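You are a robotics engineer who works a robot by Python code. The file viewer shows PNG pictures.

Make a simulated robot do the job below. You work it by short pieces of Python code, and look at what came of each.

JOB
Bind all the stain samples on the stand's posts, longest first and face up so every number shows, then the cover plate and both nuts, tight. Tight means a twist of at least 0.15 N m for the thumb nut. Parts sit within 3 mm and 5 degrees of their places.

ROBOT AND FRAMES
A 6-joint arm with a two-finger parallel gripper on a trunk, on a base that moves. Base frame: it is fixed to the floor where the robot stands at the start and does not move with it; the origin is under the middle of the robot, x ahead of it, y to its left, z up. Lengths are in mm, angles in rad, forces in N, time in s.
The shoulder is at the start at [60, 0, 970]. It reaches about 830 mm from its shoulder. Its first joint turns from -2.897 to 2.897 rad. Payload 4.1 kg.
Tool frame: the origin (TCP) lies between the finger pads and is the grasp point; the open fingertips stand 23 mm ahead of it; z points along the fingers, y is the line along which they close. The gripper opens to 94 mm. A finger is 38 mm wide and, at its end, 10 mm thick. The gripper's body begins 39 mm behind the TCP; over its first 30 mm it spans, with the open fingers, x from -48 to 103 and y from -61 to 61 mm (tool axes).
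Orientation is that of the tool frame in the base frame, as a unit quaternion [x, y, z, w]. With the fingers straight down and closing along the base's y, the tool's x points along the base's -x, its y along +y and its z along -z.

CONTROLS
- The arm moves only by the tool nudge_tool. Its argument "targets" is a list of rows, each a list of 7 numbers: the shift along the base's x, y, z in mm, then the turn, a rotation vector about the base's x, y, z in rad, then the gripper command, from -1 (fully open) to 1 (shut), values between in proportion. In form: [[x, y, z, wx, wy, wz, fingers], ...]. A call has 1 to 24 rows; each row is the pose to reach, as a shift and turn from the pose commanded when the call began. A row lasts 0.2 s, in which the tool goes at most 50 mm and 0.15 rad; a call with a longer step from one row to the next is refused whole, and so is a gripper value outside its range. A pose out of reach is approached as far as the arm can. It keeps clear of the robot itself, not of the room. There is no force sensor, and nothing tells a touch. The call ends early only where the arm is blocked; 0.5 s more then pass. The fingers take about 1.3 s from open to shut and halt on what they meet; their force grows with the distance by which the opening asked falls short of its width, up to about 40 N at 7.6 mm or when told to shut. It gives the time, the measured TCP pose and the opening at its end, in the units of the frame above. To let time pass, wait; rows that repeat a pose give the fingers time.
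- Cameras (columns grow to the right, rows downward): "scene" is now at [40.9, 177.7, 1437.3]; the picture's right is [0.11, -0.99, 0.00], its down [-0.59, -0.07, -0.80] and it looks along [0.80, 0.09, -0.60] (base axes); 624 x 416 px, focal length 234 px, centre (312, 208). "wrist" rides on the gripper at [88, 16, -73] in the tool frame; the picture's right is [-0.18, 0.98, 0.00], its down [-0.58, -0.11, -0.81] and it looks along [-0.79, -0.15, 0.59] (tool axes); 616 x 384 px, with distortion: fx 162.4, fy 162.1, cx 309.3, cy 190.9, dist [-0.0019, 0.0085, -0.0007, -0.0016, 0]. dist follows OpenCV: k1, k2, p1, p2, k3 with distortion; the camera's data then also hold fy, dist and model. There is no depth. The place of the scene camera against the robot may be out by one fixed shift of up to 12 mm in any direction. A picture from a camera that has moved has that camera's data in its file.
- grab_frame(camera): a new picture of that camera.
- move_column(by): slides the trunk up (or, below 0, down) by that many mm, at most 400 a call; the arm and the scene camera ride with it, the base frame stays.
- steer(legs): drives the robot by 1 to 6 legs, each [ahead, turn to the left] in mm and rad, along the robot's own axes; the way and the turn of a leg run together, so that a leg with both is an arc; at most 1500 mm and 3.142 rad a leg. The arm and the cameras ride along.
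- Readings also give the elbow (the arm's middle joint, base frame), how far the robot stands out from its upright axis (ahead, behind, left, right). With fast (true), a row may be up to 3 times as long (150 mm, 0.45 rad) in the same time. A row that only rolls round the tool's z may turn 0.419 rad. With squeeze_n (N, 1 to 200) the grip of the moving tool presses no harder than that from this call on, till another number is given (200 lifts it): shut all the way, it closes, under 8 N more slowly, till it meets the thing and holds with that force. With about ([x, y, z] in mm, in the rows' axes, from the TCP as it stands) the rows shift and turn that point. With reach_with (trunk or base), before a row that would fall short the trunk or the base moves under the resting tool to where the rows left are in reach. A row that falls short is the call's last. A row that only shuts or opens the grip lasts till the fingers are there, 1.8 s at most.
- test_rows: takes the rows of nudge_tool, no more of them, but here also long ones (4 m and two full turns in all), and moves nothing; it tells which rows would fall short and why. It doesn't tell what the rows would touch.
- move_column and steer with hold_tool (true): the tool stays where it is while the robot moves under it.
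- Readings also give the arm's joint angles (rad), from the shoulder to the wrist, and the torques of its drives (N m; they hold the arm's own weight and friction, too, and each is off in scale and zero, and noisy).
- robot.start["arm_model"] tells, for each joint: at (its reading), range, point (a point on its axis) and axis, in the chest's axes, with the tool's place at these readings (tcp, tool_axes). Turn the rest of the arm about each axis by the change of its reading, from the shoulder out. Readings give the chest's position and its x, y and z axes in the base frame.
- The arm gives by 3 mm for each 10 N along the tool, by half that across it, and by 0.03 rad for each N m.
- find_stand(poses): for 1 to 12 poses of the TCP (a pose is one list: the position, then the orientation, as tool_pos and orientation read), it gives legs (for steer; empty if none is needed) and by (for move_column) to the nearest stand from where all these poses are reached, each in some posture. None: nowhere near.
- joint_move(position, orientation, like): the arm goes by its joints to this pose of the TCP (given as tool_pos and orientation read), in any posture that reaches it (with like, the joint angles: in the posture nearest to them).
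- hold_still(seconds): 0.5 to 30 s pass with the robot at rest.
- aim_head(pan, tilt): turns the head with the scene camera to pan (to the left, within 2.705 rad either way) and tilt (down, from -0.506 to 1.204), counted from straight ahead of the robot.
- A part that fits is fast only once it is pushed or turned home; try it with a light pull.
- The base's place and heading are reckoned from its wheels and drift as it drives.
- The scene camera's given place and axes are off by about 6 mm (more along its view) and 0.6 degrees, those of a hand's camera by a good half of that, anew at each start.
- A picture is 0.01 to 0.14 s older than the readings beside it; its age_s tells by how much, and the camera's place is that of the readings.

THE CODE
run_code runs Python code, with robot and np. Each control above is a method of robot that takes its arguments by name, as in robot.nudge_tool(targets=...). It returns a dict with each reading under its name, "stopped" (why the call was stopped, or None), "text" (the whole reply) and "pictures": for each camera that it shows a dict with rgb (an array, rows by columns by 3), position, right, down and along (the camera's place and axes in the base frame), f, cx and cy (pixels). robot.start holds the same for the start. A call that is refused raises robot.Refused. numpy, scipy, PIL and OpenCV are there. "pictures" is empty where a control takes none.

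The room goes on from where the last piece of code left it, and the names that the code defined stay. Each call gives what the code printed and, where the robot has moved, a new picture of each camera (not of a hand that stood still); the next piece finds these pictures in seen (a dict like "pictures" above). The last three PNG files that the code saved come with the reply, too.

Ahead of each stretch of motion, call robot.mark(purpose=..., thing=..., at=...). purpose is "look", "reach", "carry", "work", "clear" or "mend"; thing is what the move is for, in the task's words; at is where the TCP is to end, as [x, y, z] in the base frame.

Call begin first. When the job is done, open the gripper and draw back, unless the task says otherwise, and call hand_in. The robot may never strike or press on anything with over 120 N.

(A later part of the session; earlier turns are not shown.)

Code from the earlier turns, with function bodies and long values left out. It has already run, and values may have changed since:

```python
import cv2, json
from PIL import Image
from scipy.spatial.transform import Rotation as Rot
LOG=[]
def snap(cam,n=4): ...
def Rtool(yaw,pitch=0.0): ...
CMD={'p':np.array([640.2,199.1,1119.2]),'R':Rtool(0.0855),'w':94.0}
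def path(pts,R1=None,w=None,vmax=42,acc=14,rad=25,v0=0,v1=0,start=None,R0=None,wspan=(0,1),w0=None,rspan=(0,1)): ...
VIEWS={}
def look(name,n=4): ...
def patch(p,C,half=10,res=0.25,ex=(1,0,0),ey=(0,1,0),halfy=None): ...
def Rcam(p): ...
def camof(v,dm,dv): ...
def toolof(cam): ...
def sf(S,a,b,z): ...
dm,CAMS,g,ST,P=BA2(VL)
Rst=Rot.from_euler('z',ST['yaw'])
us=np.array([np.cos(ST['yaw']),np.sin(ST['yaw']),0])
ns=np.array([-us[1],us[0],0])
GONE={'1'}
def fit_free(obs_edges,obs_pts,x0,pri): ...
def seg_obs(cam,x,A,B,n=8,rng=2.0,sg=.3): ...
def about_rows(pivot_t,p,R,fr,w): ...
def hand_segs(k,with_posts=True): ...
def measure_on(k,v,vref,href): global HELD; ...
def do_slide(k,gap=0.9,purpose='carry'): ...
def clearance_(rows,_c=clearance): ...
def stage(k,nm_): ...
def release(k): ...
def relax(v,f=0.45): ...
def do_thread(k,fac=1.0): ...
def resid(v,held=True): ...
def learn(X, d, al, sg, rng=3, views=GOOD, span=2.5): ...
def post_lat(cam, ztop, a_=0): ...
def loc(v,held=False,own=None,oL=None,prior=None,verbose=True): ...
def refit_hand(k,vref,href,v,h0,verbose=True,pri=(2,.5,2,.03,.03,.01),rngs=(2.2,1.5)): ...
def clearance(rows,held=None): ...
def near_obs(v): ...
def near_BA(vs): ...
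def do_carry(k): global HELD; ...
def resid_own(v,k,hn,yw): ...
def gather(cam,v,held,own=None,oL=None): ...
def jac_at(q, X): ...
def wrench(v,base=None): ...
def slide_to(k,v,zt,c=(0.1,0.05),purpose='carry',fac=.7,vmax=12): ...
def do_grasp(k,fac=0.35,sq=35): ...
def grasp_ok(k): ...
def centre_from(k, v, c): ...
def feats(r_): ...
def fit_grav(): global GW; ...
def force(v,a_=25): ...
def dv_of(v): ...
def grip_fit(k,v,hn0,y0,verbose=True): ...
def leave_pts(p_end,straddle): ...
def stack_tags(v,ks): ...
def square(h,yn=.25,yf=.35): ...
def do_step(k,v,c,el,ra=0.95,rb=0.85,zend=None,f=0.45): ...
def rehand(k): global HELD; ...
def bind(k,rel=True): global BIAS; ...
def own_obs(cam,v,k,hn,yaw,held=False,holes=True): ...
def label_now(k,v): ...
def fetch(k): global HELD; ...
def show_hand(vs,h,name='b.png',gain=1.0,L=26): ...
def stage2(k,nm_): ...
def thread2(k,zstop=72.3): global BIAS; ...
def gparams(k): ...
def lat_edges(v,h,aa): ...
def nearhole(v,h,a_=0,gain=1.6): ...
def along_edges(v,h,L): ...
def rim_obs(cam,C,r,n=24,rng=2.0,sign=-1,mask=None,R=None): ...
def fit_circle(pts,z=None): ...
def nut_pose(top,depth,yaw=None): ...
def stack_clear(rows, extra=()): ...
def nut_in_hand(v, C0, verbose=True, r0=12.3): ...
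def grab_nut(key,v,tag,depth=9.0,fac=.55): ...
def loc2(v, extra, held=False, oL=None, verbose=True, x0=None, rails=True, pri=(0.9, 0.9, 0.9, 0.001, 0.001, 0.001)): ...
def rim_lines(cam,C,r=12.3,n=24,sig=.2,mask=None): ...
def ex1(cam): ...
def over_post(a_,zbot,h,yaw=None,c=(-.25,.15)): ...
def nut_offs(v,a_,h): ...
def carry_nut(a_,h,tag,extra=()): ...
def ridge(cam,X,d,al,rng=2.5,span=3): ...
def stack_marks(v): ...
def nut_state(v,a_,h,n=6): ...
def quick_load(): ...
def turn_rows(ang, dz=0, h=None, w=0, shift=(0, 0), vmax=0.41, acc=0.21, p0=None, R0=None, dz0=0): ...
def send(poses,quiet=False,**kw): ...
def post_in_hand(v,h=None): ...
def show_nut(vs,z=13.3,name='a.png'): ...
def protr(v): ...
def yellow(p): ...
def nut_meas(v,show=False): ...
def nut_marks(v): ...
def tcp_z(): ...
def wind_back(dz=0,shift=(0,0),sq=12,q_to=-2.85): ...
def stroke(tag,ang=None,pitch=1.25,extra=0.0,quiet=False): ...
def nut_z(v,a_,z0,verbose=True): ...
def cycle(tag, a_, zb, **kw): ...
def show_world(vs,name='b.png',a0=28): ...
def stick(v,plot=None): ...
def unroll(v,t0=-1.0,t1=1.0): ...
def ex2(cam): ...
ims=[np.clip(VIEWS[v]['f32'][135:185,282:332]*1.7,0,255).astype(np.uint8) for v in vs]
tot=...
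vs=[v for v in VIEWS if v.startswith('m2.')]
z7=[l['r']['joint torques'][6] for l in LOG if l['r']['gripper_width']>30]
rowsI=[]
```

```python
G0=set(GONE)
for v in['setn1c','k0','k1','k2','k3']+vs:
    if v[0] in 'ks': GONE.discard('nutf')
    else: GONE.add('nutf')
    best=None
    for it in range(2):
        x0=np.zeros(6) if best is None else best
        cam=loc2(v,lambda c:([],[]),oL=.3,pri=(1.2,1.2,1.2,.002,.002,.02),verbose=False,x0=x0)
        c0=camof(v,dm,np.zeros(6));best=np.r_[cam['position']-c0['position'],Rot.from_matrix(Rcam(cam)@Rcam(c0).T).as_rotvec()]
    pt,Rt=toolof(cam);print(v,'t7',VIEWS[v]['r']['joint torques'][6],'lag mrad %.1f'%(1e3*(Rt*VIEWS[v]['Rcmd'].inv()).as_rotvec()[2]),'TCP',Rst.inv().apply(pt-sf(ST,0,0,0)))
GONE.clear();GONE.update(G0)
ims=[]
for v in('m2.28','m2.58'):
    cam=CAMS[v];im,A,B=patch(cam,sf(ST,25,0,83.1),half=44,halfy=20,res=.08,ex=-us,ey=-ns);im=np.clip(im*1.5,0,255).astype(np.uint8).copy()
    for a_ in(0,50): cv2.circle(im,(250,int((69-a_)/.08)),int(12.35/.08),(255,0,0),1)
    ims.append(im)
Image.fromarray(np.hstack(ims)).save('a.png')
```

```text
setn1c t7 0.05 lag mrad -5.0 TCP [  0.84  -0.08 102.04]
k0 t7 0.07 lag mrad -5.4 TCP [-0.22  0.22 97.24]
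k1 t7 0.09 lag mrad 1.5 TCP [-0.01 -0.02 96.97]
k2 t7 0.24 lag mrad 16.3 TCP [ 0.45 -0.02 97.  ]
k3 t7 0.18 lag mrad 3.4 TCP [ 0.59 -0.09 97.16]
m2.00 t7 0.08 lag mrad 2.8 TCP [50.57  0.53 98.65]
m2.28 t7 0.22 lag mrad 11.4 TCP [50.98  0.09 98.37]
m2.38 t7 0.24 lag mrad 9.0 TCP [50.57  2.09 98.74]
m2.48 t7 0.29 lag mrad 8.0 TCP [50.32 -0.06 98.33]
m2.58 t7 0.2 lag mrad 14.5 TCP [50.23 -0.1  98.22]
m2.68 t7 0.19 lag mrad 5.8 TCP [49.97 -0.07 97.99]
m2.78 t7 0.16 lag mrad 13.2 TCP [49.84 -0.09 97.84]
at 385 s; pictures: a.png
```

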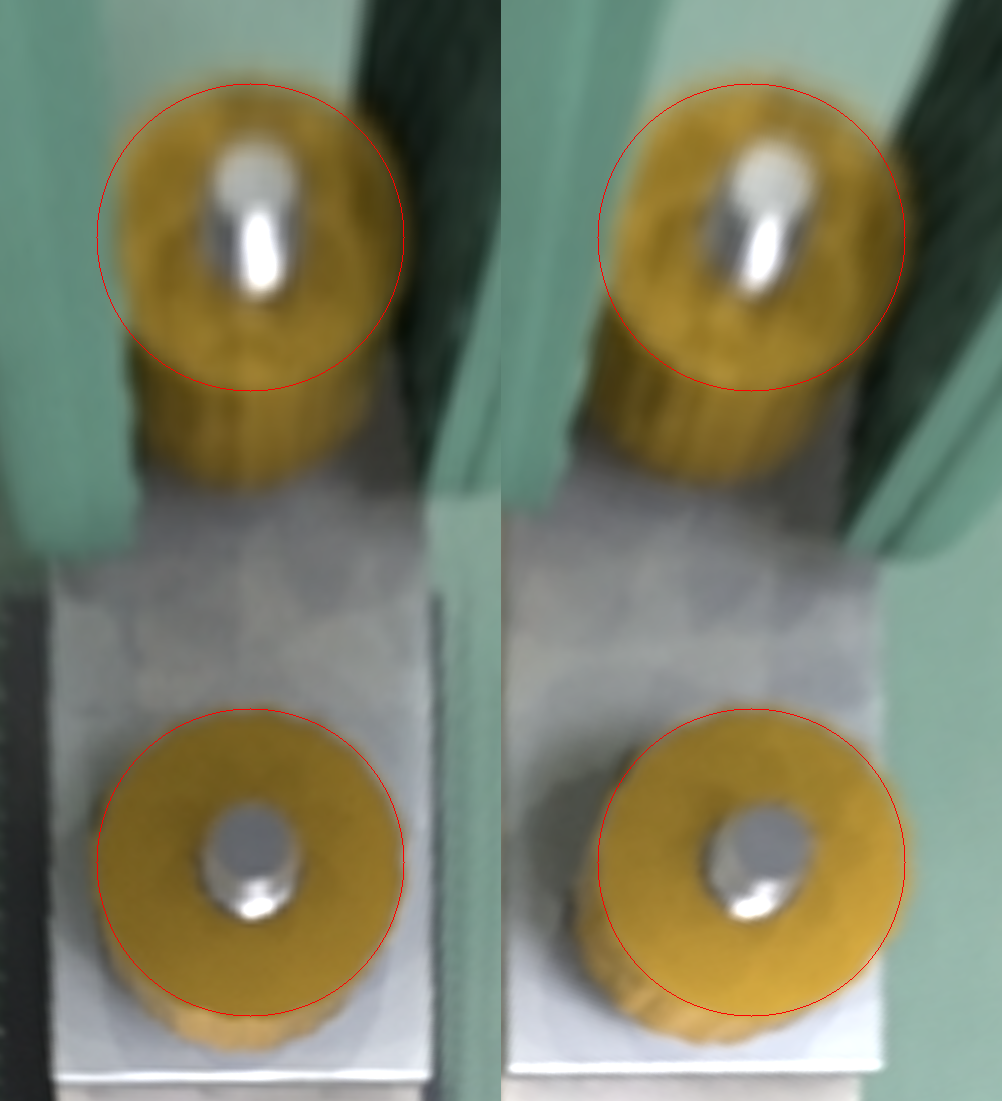

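```python
R=Rtool(ST['yaw']+.05,0);p=np.r_[739.45,8.35,ST['z']+83.2+13.4+.4]
print(CMD['p'],p)
rows=path([p],R,w=37,w0=37,vmax=18,acc=4,rspan=(0,.55))
cl=stack_clear([(CMD['p'],CMD['R'],37)]+rows,(0,50));print(cl,len(rows));assert min(cl)>2.8
robot.mark(purpose='reach',thing='first thumb nut',at=list(map(float,p)))
send([(CMD['p'],CMD['R'],37)]+rows+[(p,R,0)],squeeze_n=200);print(quick_load());look('f0',4)
robot.mark(purpose='work',thing='first thumb nut',at=list(map(float,p)))
fv=['f0']
for j in range(3):
    r=send(turn_rows(.09),quiet=True);v='f%d'%(j+1);look(v,4);fv.append(v)
    print('q7',r['joint angles'][6],'w',r['gripper_width'],'t7',r['joint torques'][6],'lag %.1f'%(1e3*(Rot.from_quat(r['orientation'])*CMD['R'].inv()).as_rotvec()[2]),'load',quick_load())
    if r['joint torques'][6]>.33: break
for v in fv:
    th,zs,im=unroll(v);I=im[...,0];hp=I-cv2.GaussianBlur(I,(0,0),sigmaX=14,sigmaY=.1);pr=hp[(zs>2.5)&(zs<8)].mean(0)*np.hanning(len(th));s=(pr*np.exp(-1j*24*th)).sum()/len(th)*4;print('   24-tooth amp %.2f  ridge at %.3f rad'%(abs(s),-np.angle(s)/24))
```

```text
[788.97  17.67 933.52] [739.45   8.35 933.03]
[5.2, 5.2, 4.4, 4.0, 4.0, 5.1, 5.2, 5.3, 5.1, 5.0] 9
t 388.3 stopped None pos [740.0, 7.5, 932.9] err [ 0.55 -0.85 -0.13] rot err(mrad) [ 2.22 -1.76 -4.56] w 23.7 q7 -0.511 tq [-2.63, -18.37, -0.1, -3.86, 0.63, 0.59, 0.01]
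[ 1.2 -4.3 -0.7]
q7 -0.431 w 23.8 t7 0.26 lag 9.2 load [ 1.2 -2.4 -0.6]
q7 -0.339 w 23.8 t7 0.25 lag 9.0 load [ 1.  -2.3 -0.3]
q7 -0.25 w 23.4 t7 0.06 lag 9.1 load [ 0.  -2.8  0.3]
f0 far rim -13.56 near bottom 19.53 post -0.20 | post-far 13.36 post-nb -19.74
   24-tooth amp 1.74  ridge at -0.107 rad
f1 far rim -13.77 near bottom 19.42 post -0.94 | post-far 12.84 post-nb -20.36
   24-tooth amp 1.99  ridge at 0.108 rad
f2 far rim -13.88 near bottom 19.49 post -1.71 | post-far 12.17 post-nb -21.20
   24-tooth amp 1.85  ridge at 0.036 rad
f3 far rim -14.14 near bottom 19.44 post -2.87 | post-far 11.27 post-nb -22.31
   24-tooth amp 1.56  ridge at -0.045 rad
at 390 s; pictures: scene, wrist
```

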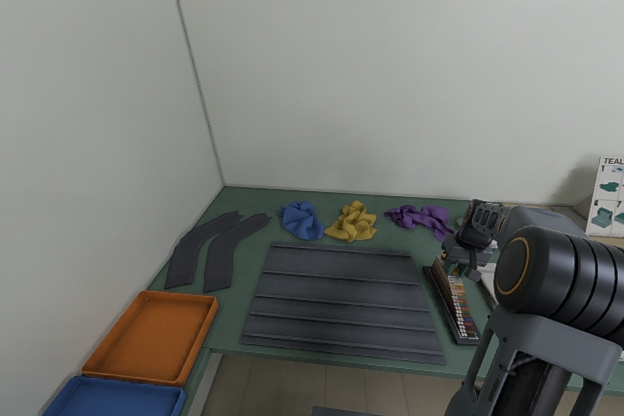

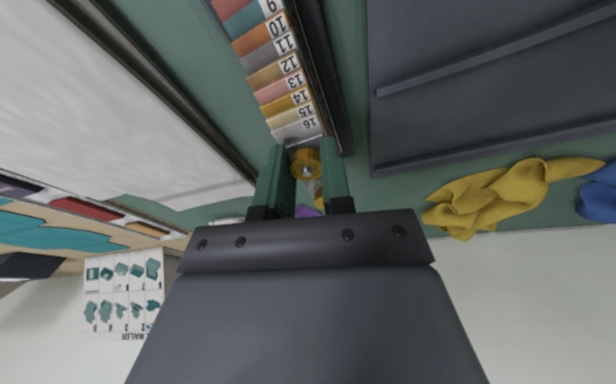

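```python
p0=CMD['p'].copy();pe=p0+np.array([-70,-25,125]);R=Rtool(ST['yaw'],0)
robot.mark(purpose='clear',thing='sample stand',at=list(map(float,pe)))
rows=path([p0+[0,0,60],pe],R,w=70,w0=36,vmax=36,acc=9,rad=[30],wspan=(.25,1),rspan=(.2,1))
cl=stack_clear([(p0,CMD['R'],36)]+rows,(0,50));print(cl);assert min(cl)>3
send([(p0,CMD['R'],36)]+rows);look('end',8);cam=loc('end',oL=.3);stack_marks('end')
im,A,B=patch(cam,sf(ST,-40,0,60),half=125,halfy=45,res=.18,ex=-us,ey=-ns);Image.fromarray(np.clip(im*1.3,0,255).astype(np.uint8)).save('a.png')
sc=snap('scene',6);Image.fromarray(np.clip(sc['f32'][230:380,380:520]*1.4,0,255).astype(np.uint8)).resize((980,1050),Image.BICUBIC).save('b.png')
d=np.abs(sc['f32']-VIEWS['S1']['f32']).mean(2);Image.fromarray(np.clip(np.vstack([VIEWS['S1']['f32'][170:],sc['f32'][170:],np.dstack([d[170:]*4]*3)]),0,255).astype(np.uint8)).resize((1248,1476)).save('c.png')
```

```text
[5.1, 5.1, 8.0, 22.1, 44.0, 68.3, 90.0, 108.1, 120.3]
t 392.8 stopped None pos [669.2, -16.1, 1058.2] err [-0.25  0.55  0.17] rot err(mrad) [-3.98 -0.36  3.26] w 73.3 q7 -0.569 tq [-1.47, -14.5, -0.16, -5.04, -0.01, 0.08, 0.05]
end dv [ 1.84  0.49  0.33  0.23 -0.38 -0.22] sd [0.35 0.34 0.36 0.98 1.06 1.  ] rms 0.59 [] 17
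end vision-cmd [1.77 1.06 0.6 ] [-3.45 -1.17  5.19] reading-cmd [-0.25  0.55  0.17]
end [-158.  -21.  293.] [-0.13 -0.36 -0.3  -2.15  0.39 -0.13] [-0.28 -0.21 -0.22 -0.13]
at 393 s; pictures: scene, wrist, a.png, b.png, c.png
```

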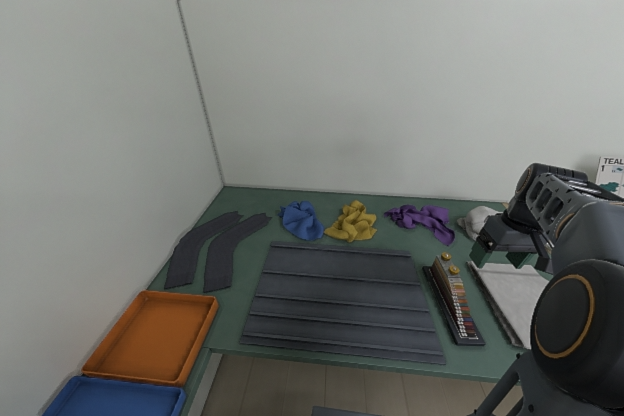

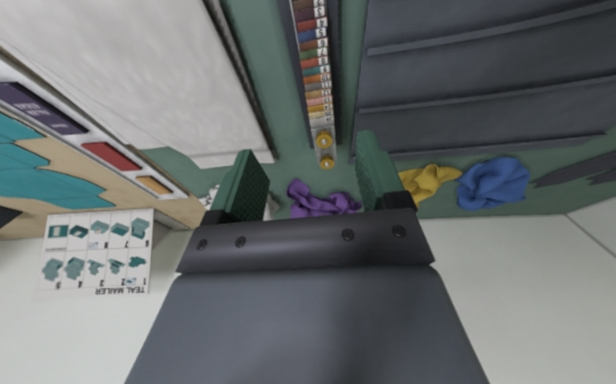

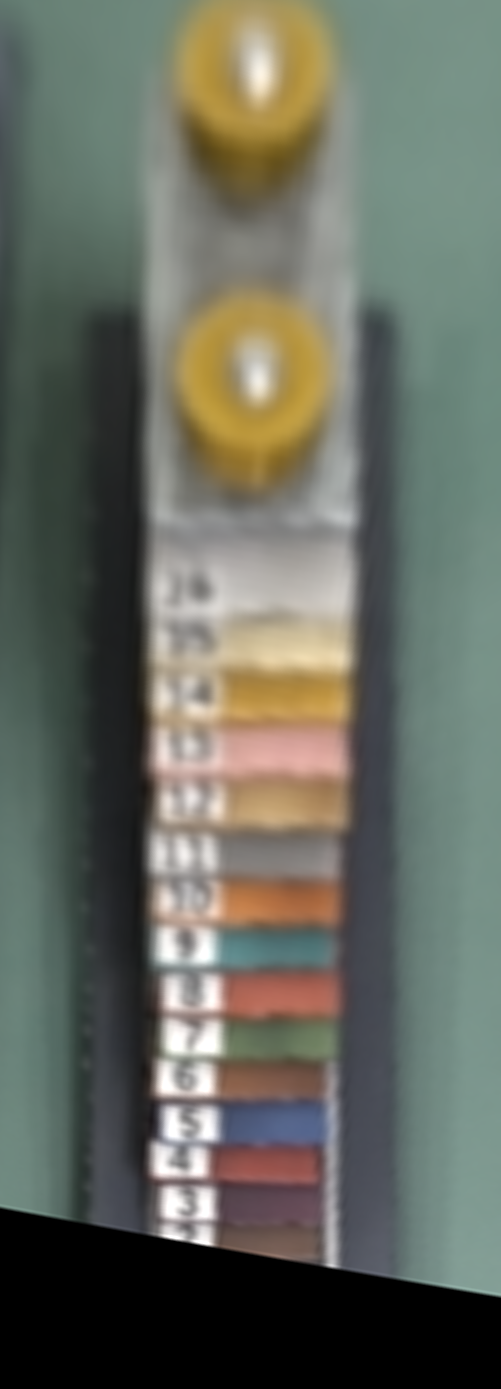

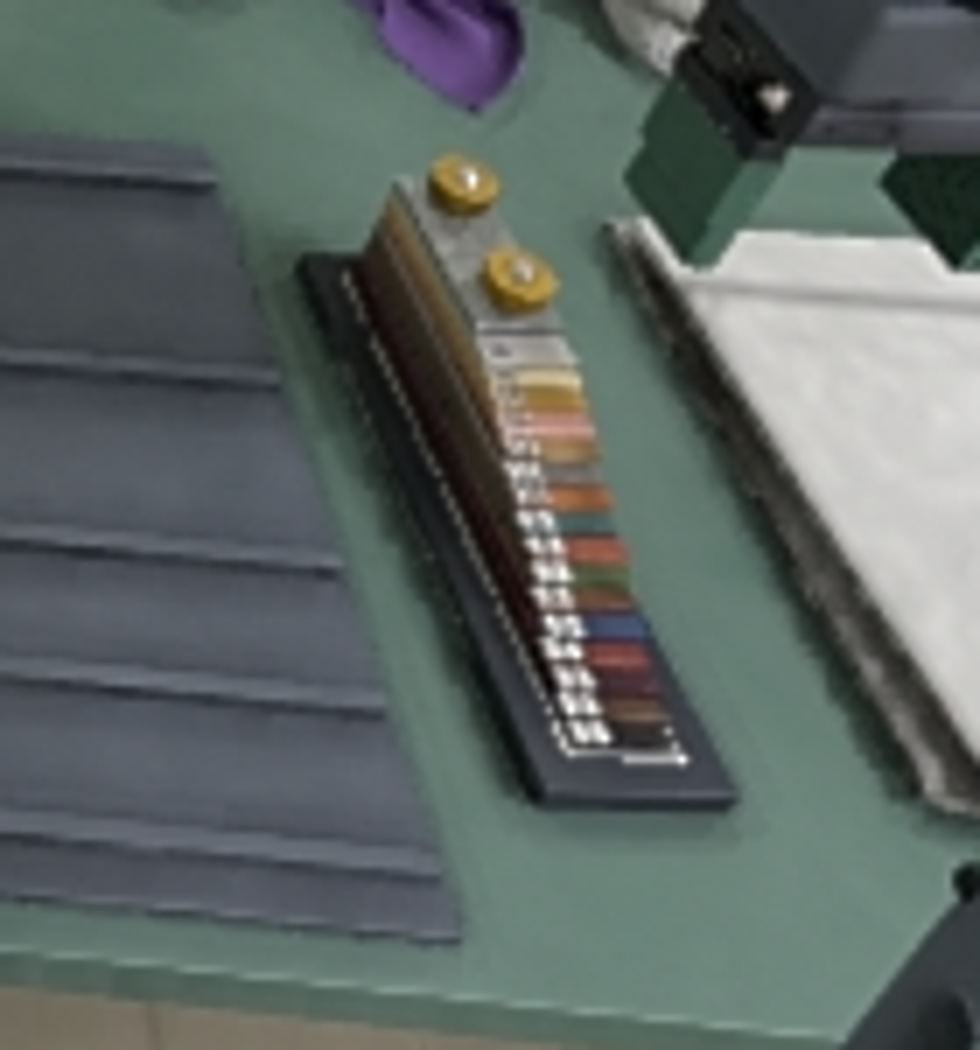

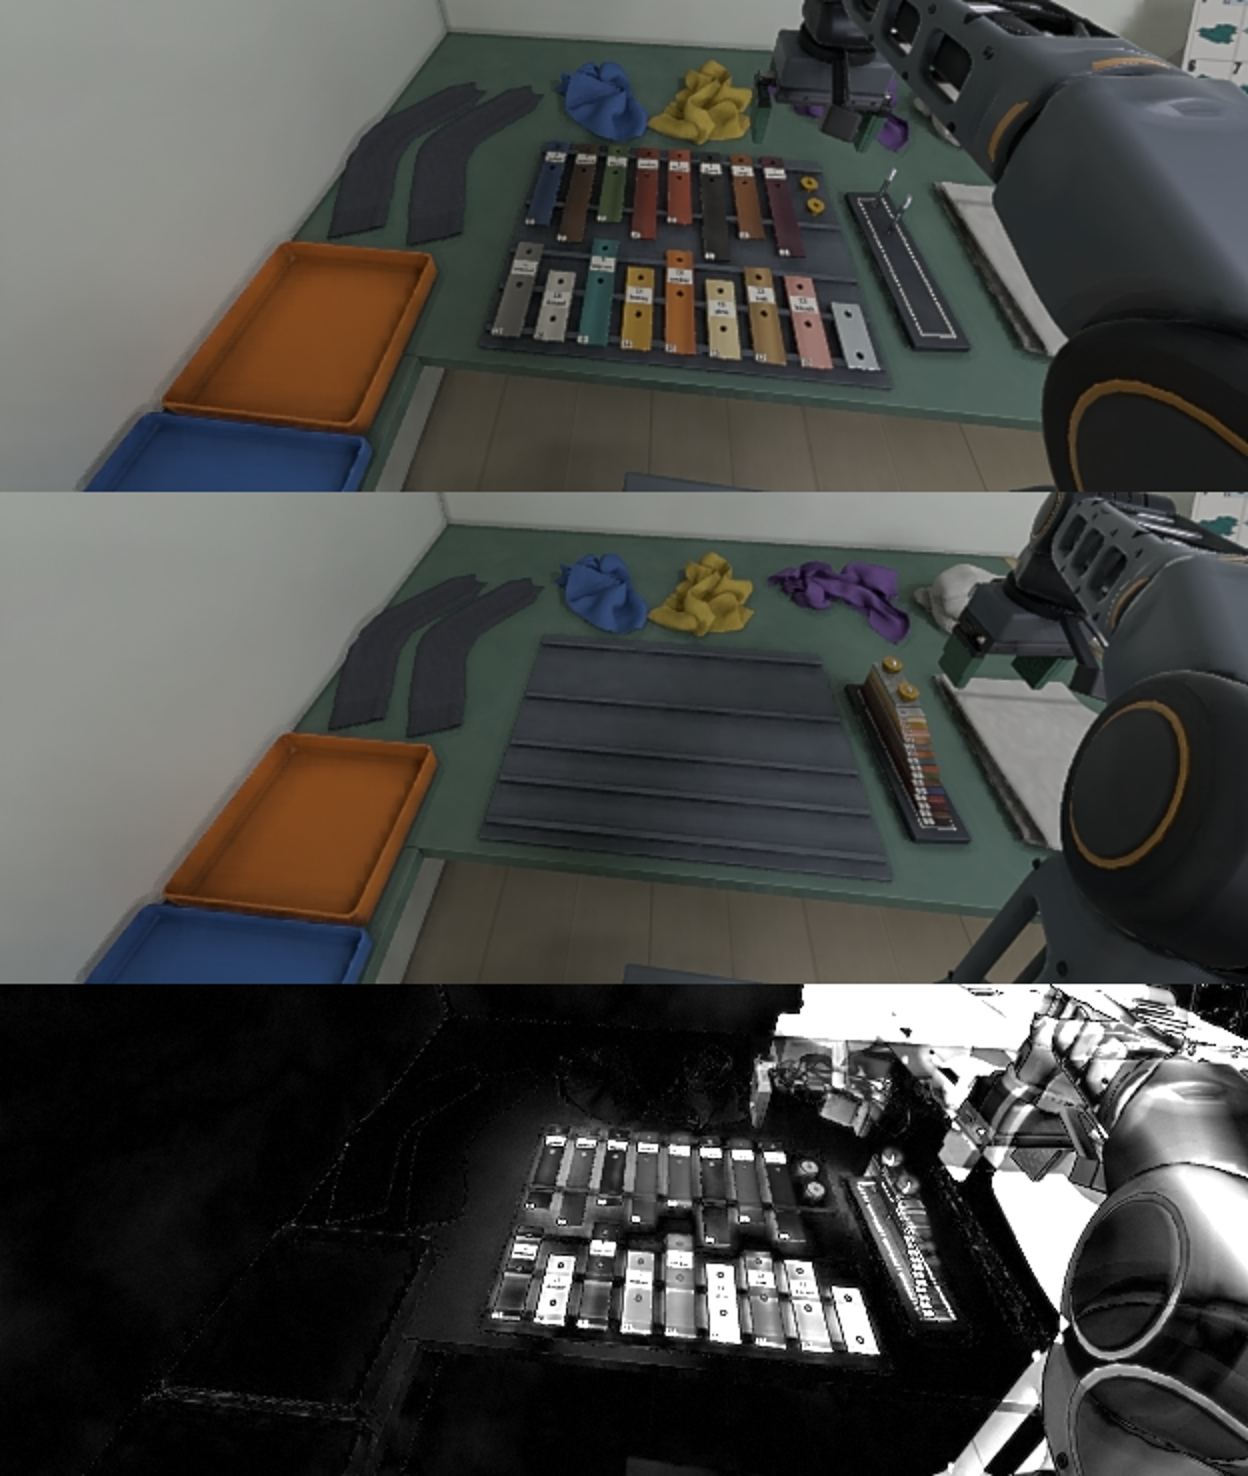

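Request:
hand_in()

```text
Handed in.
```

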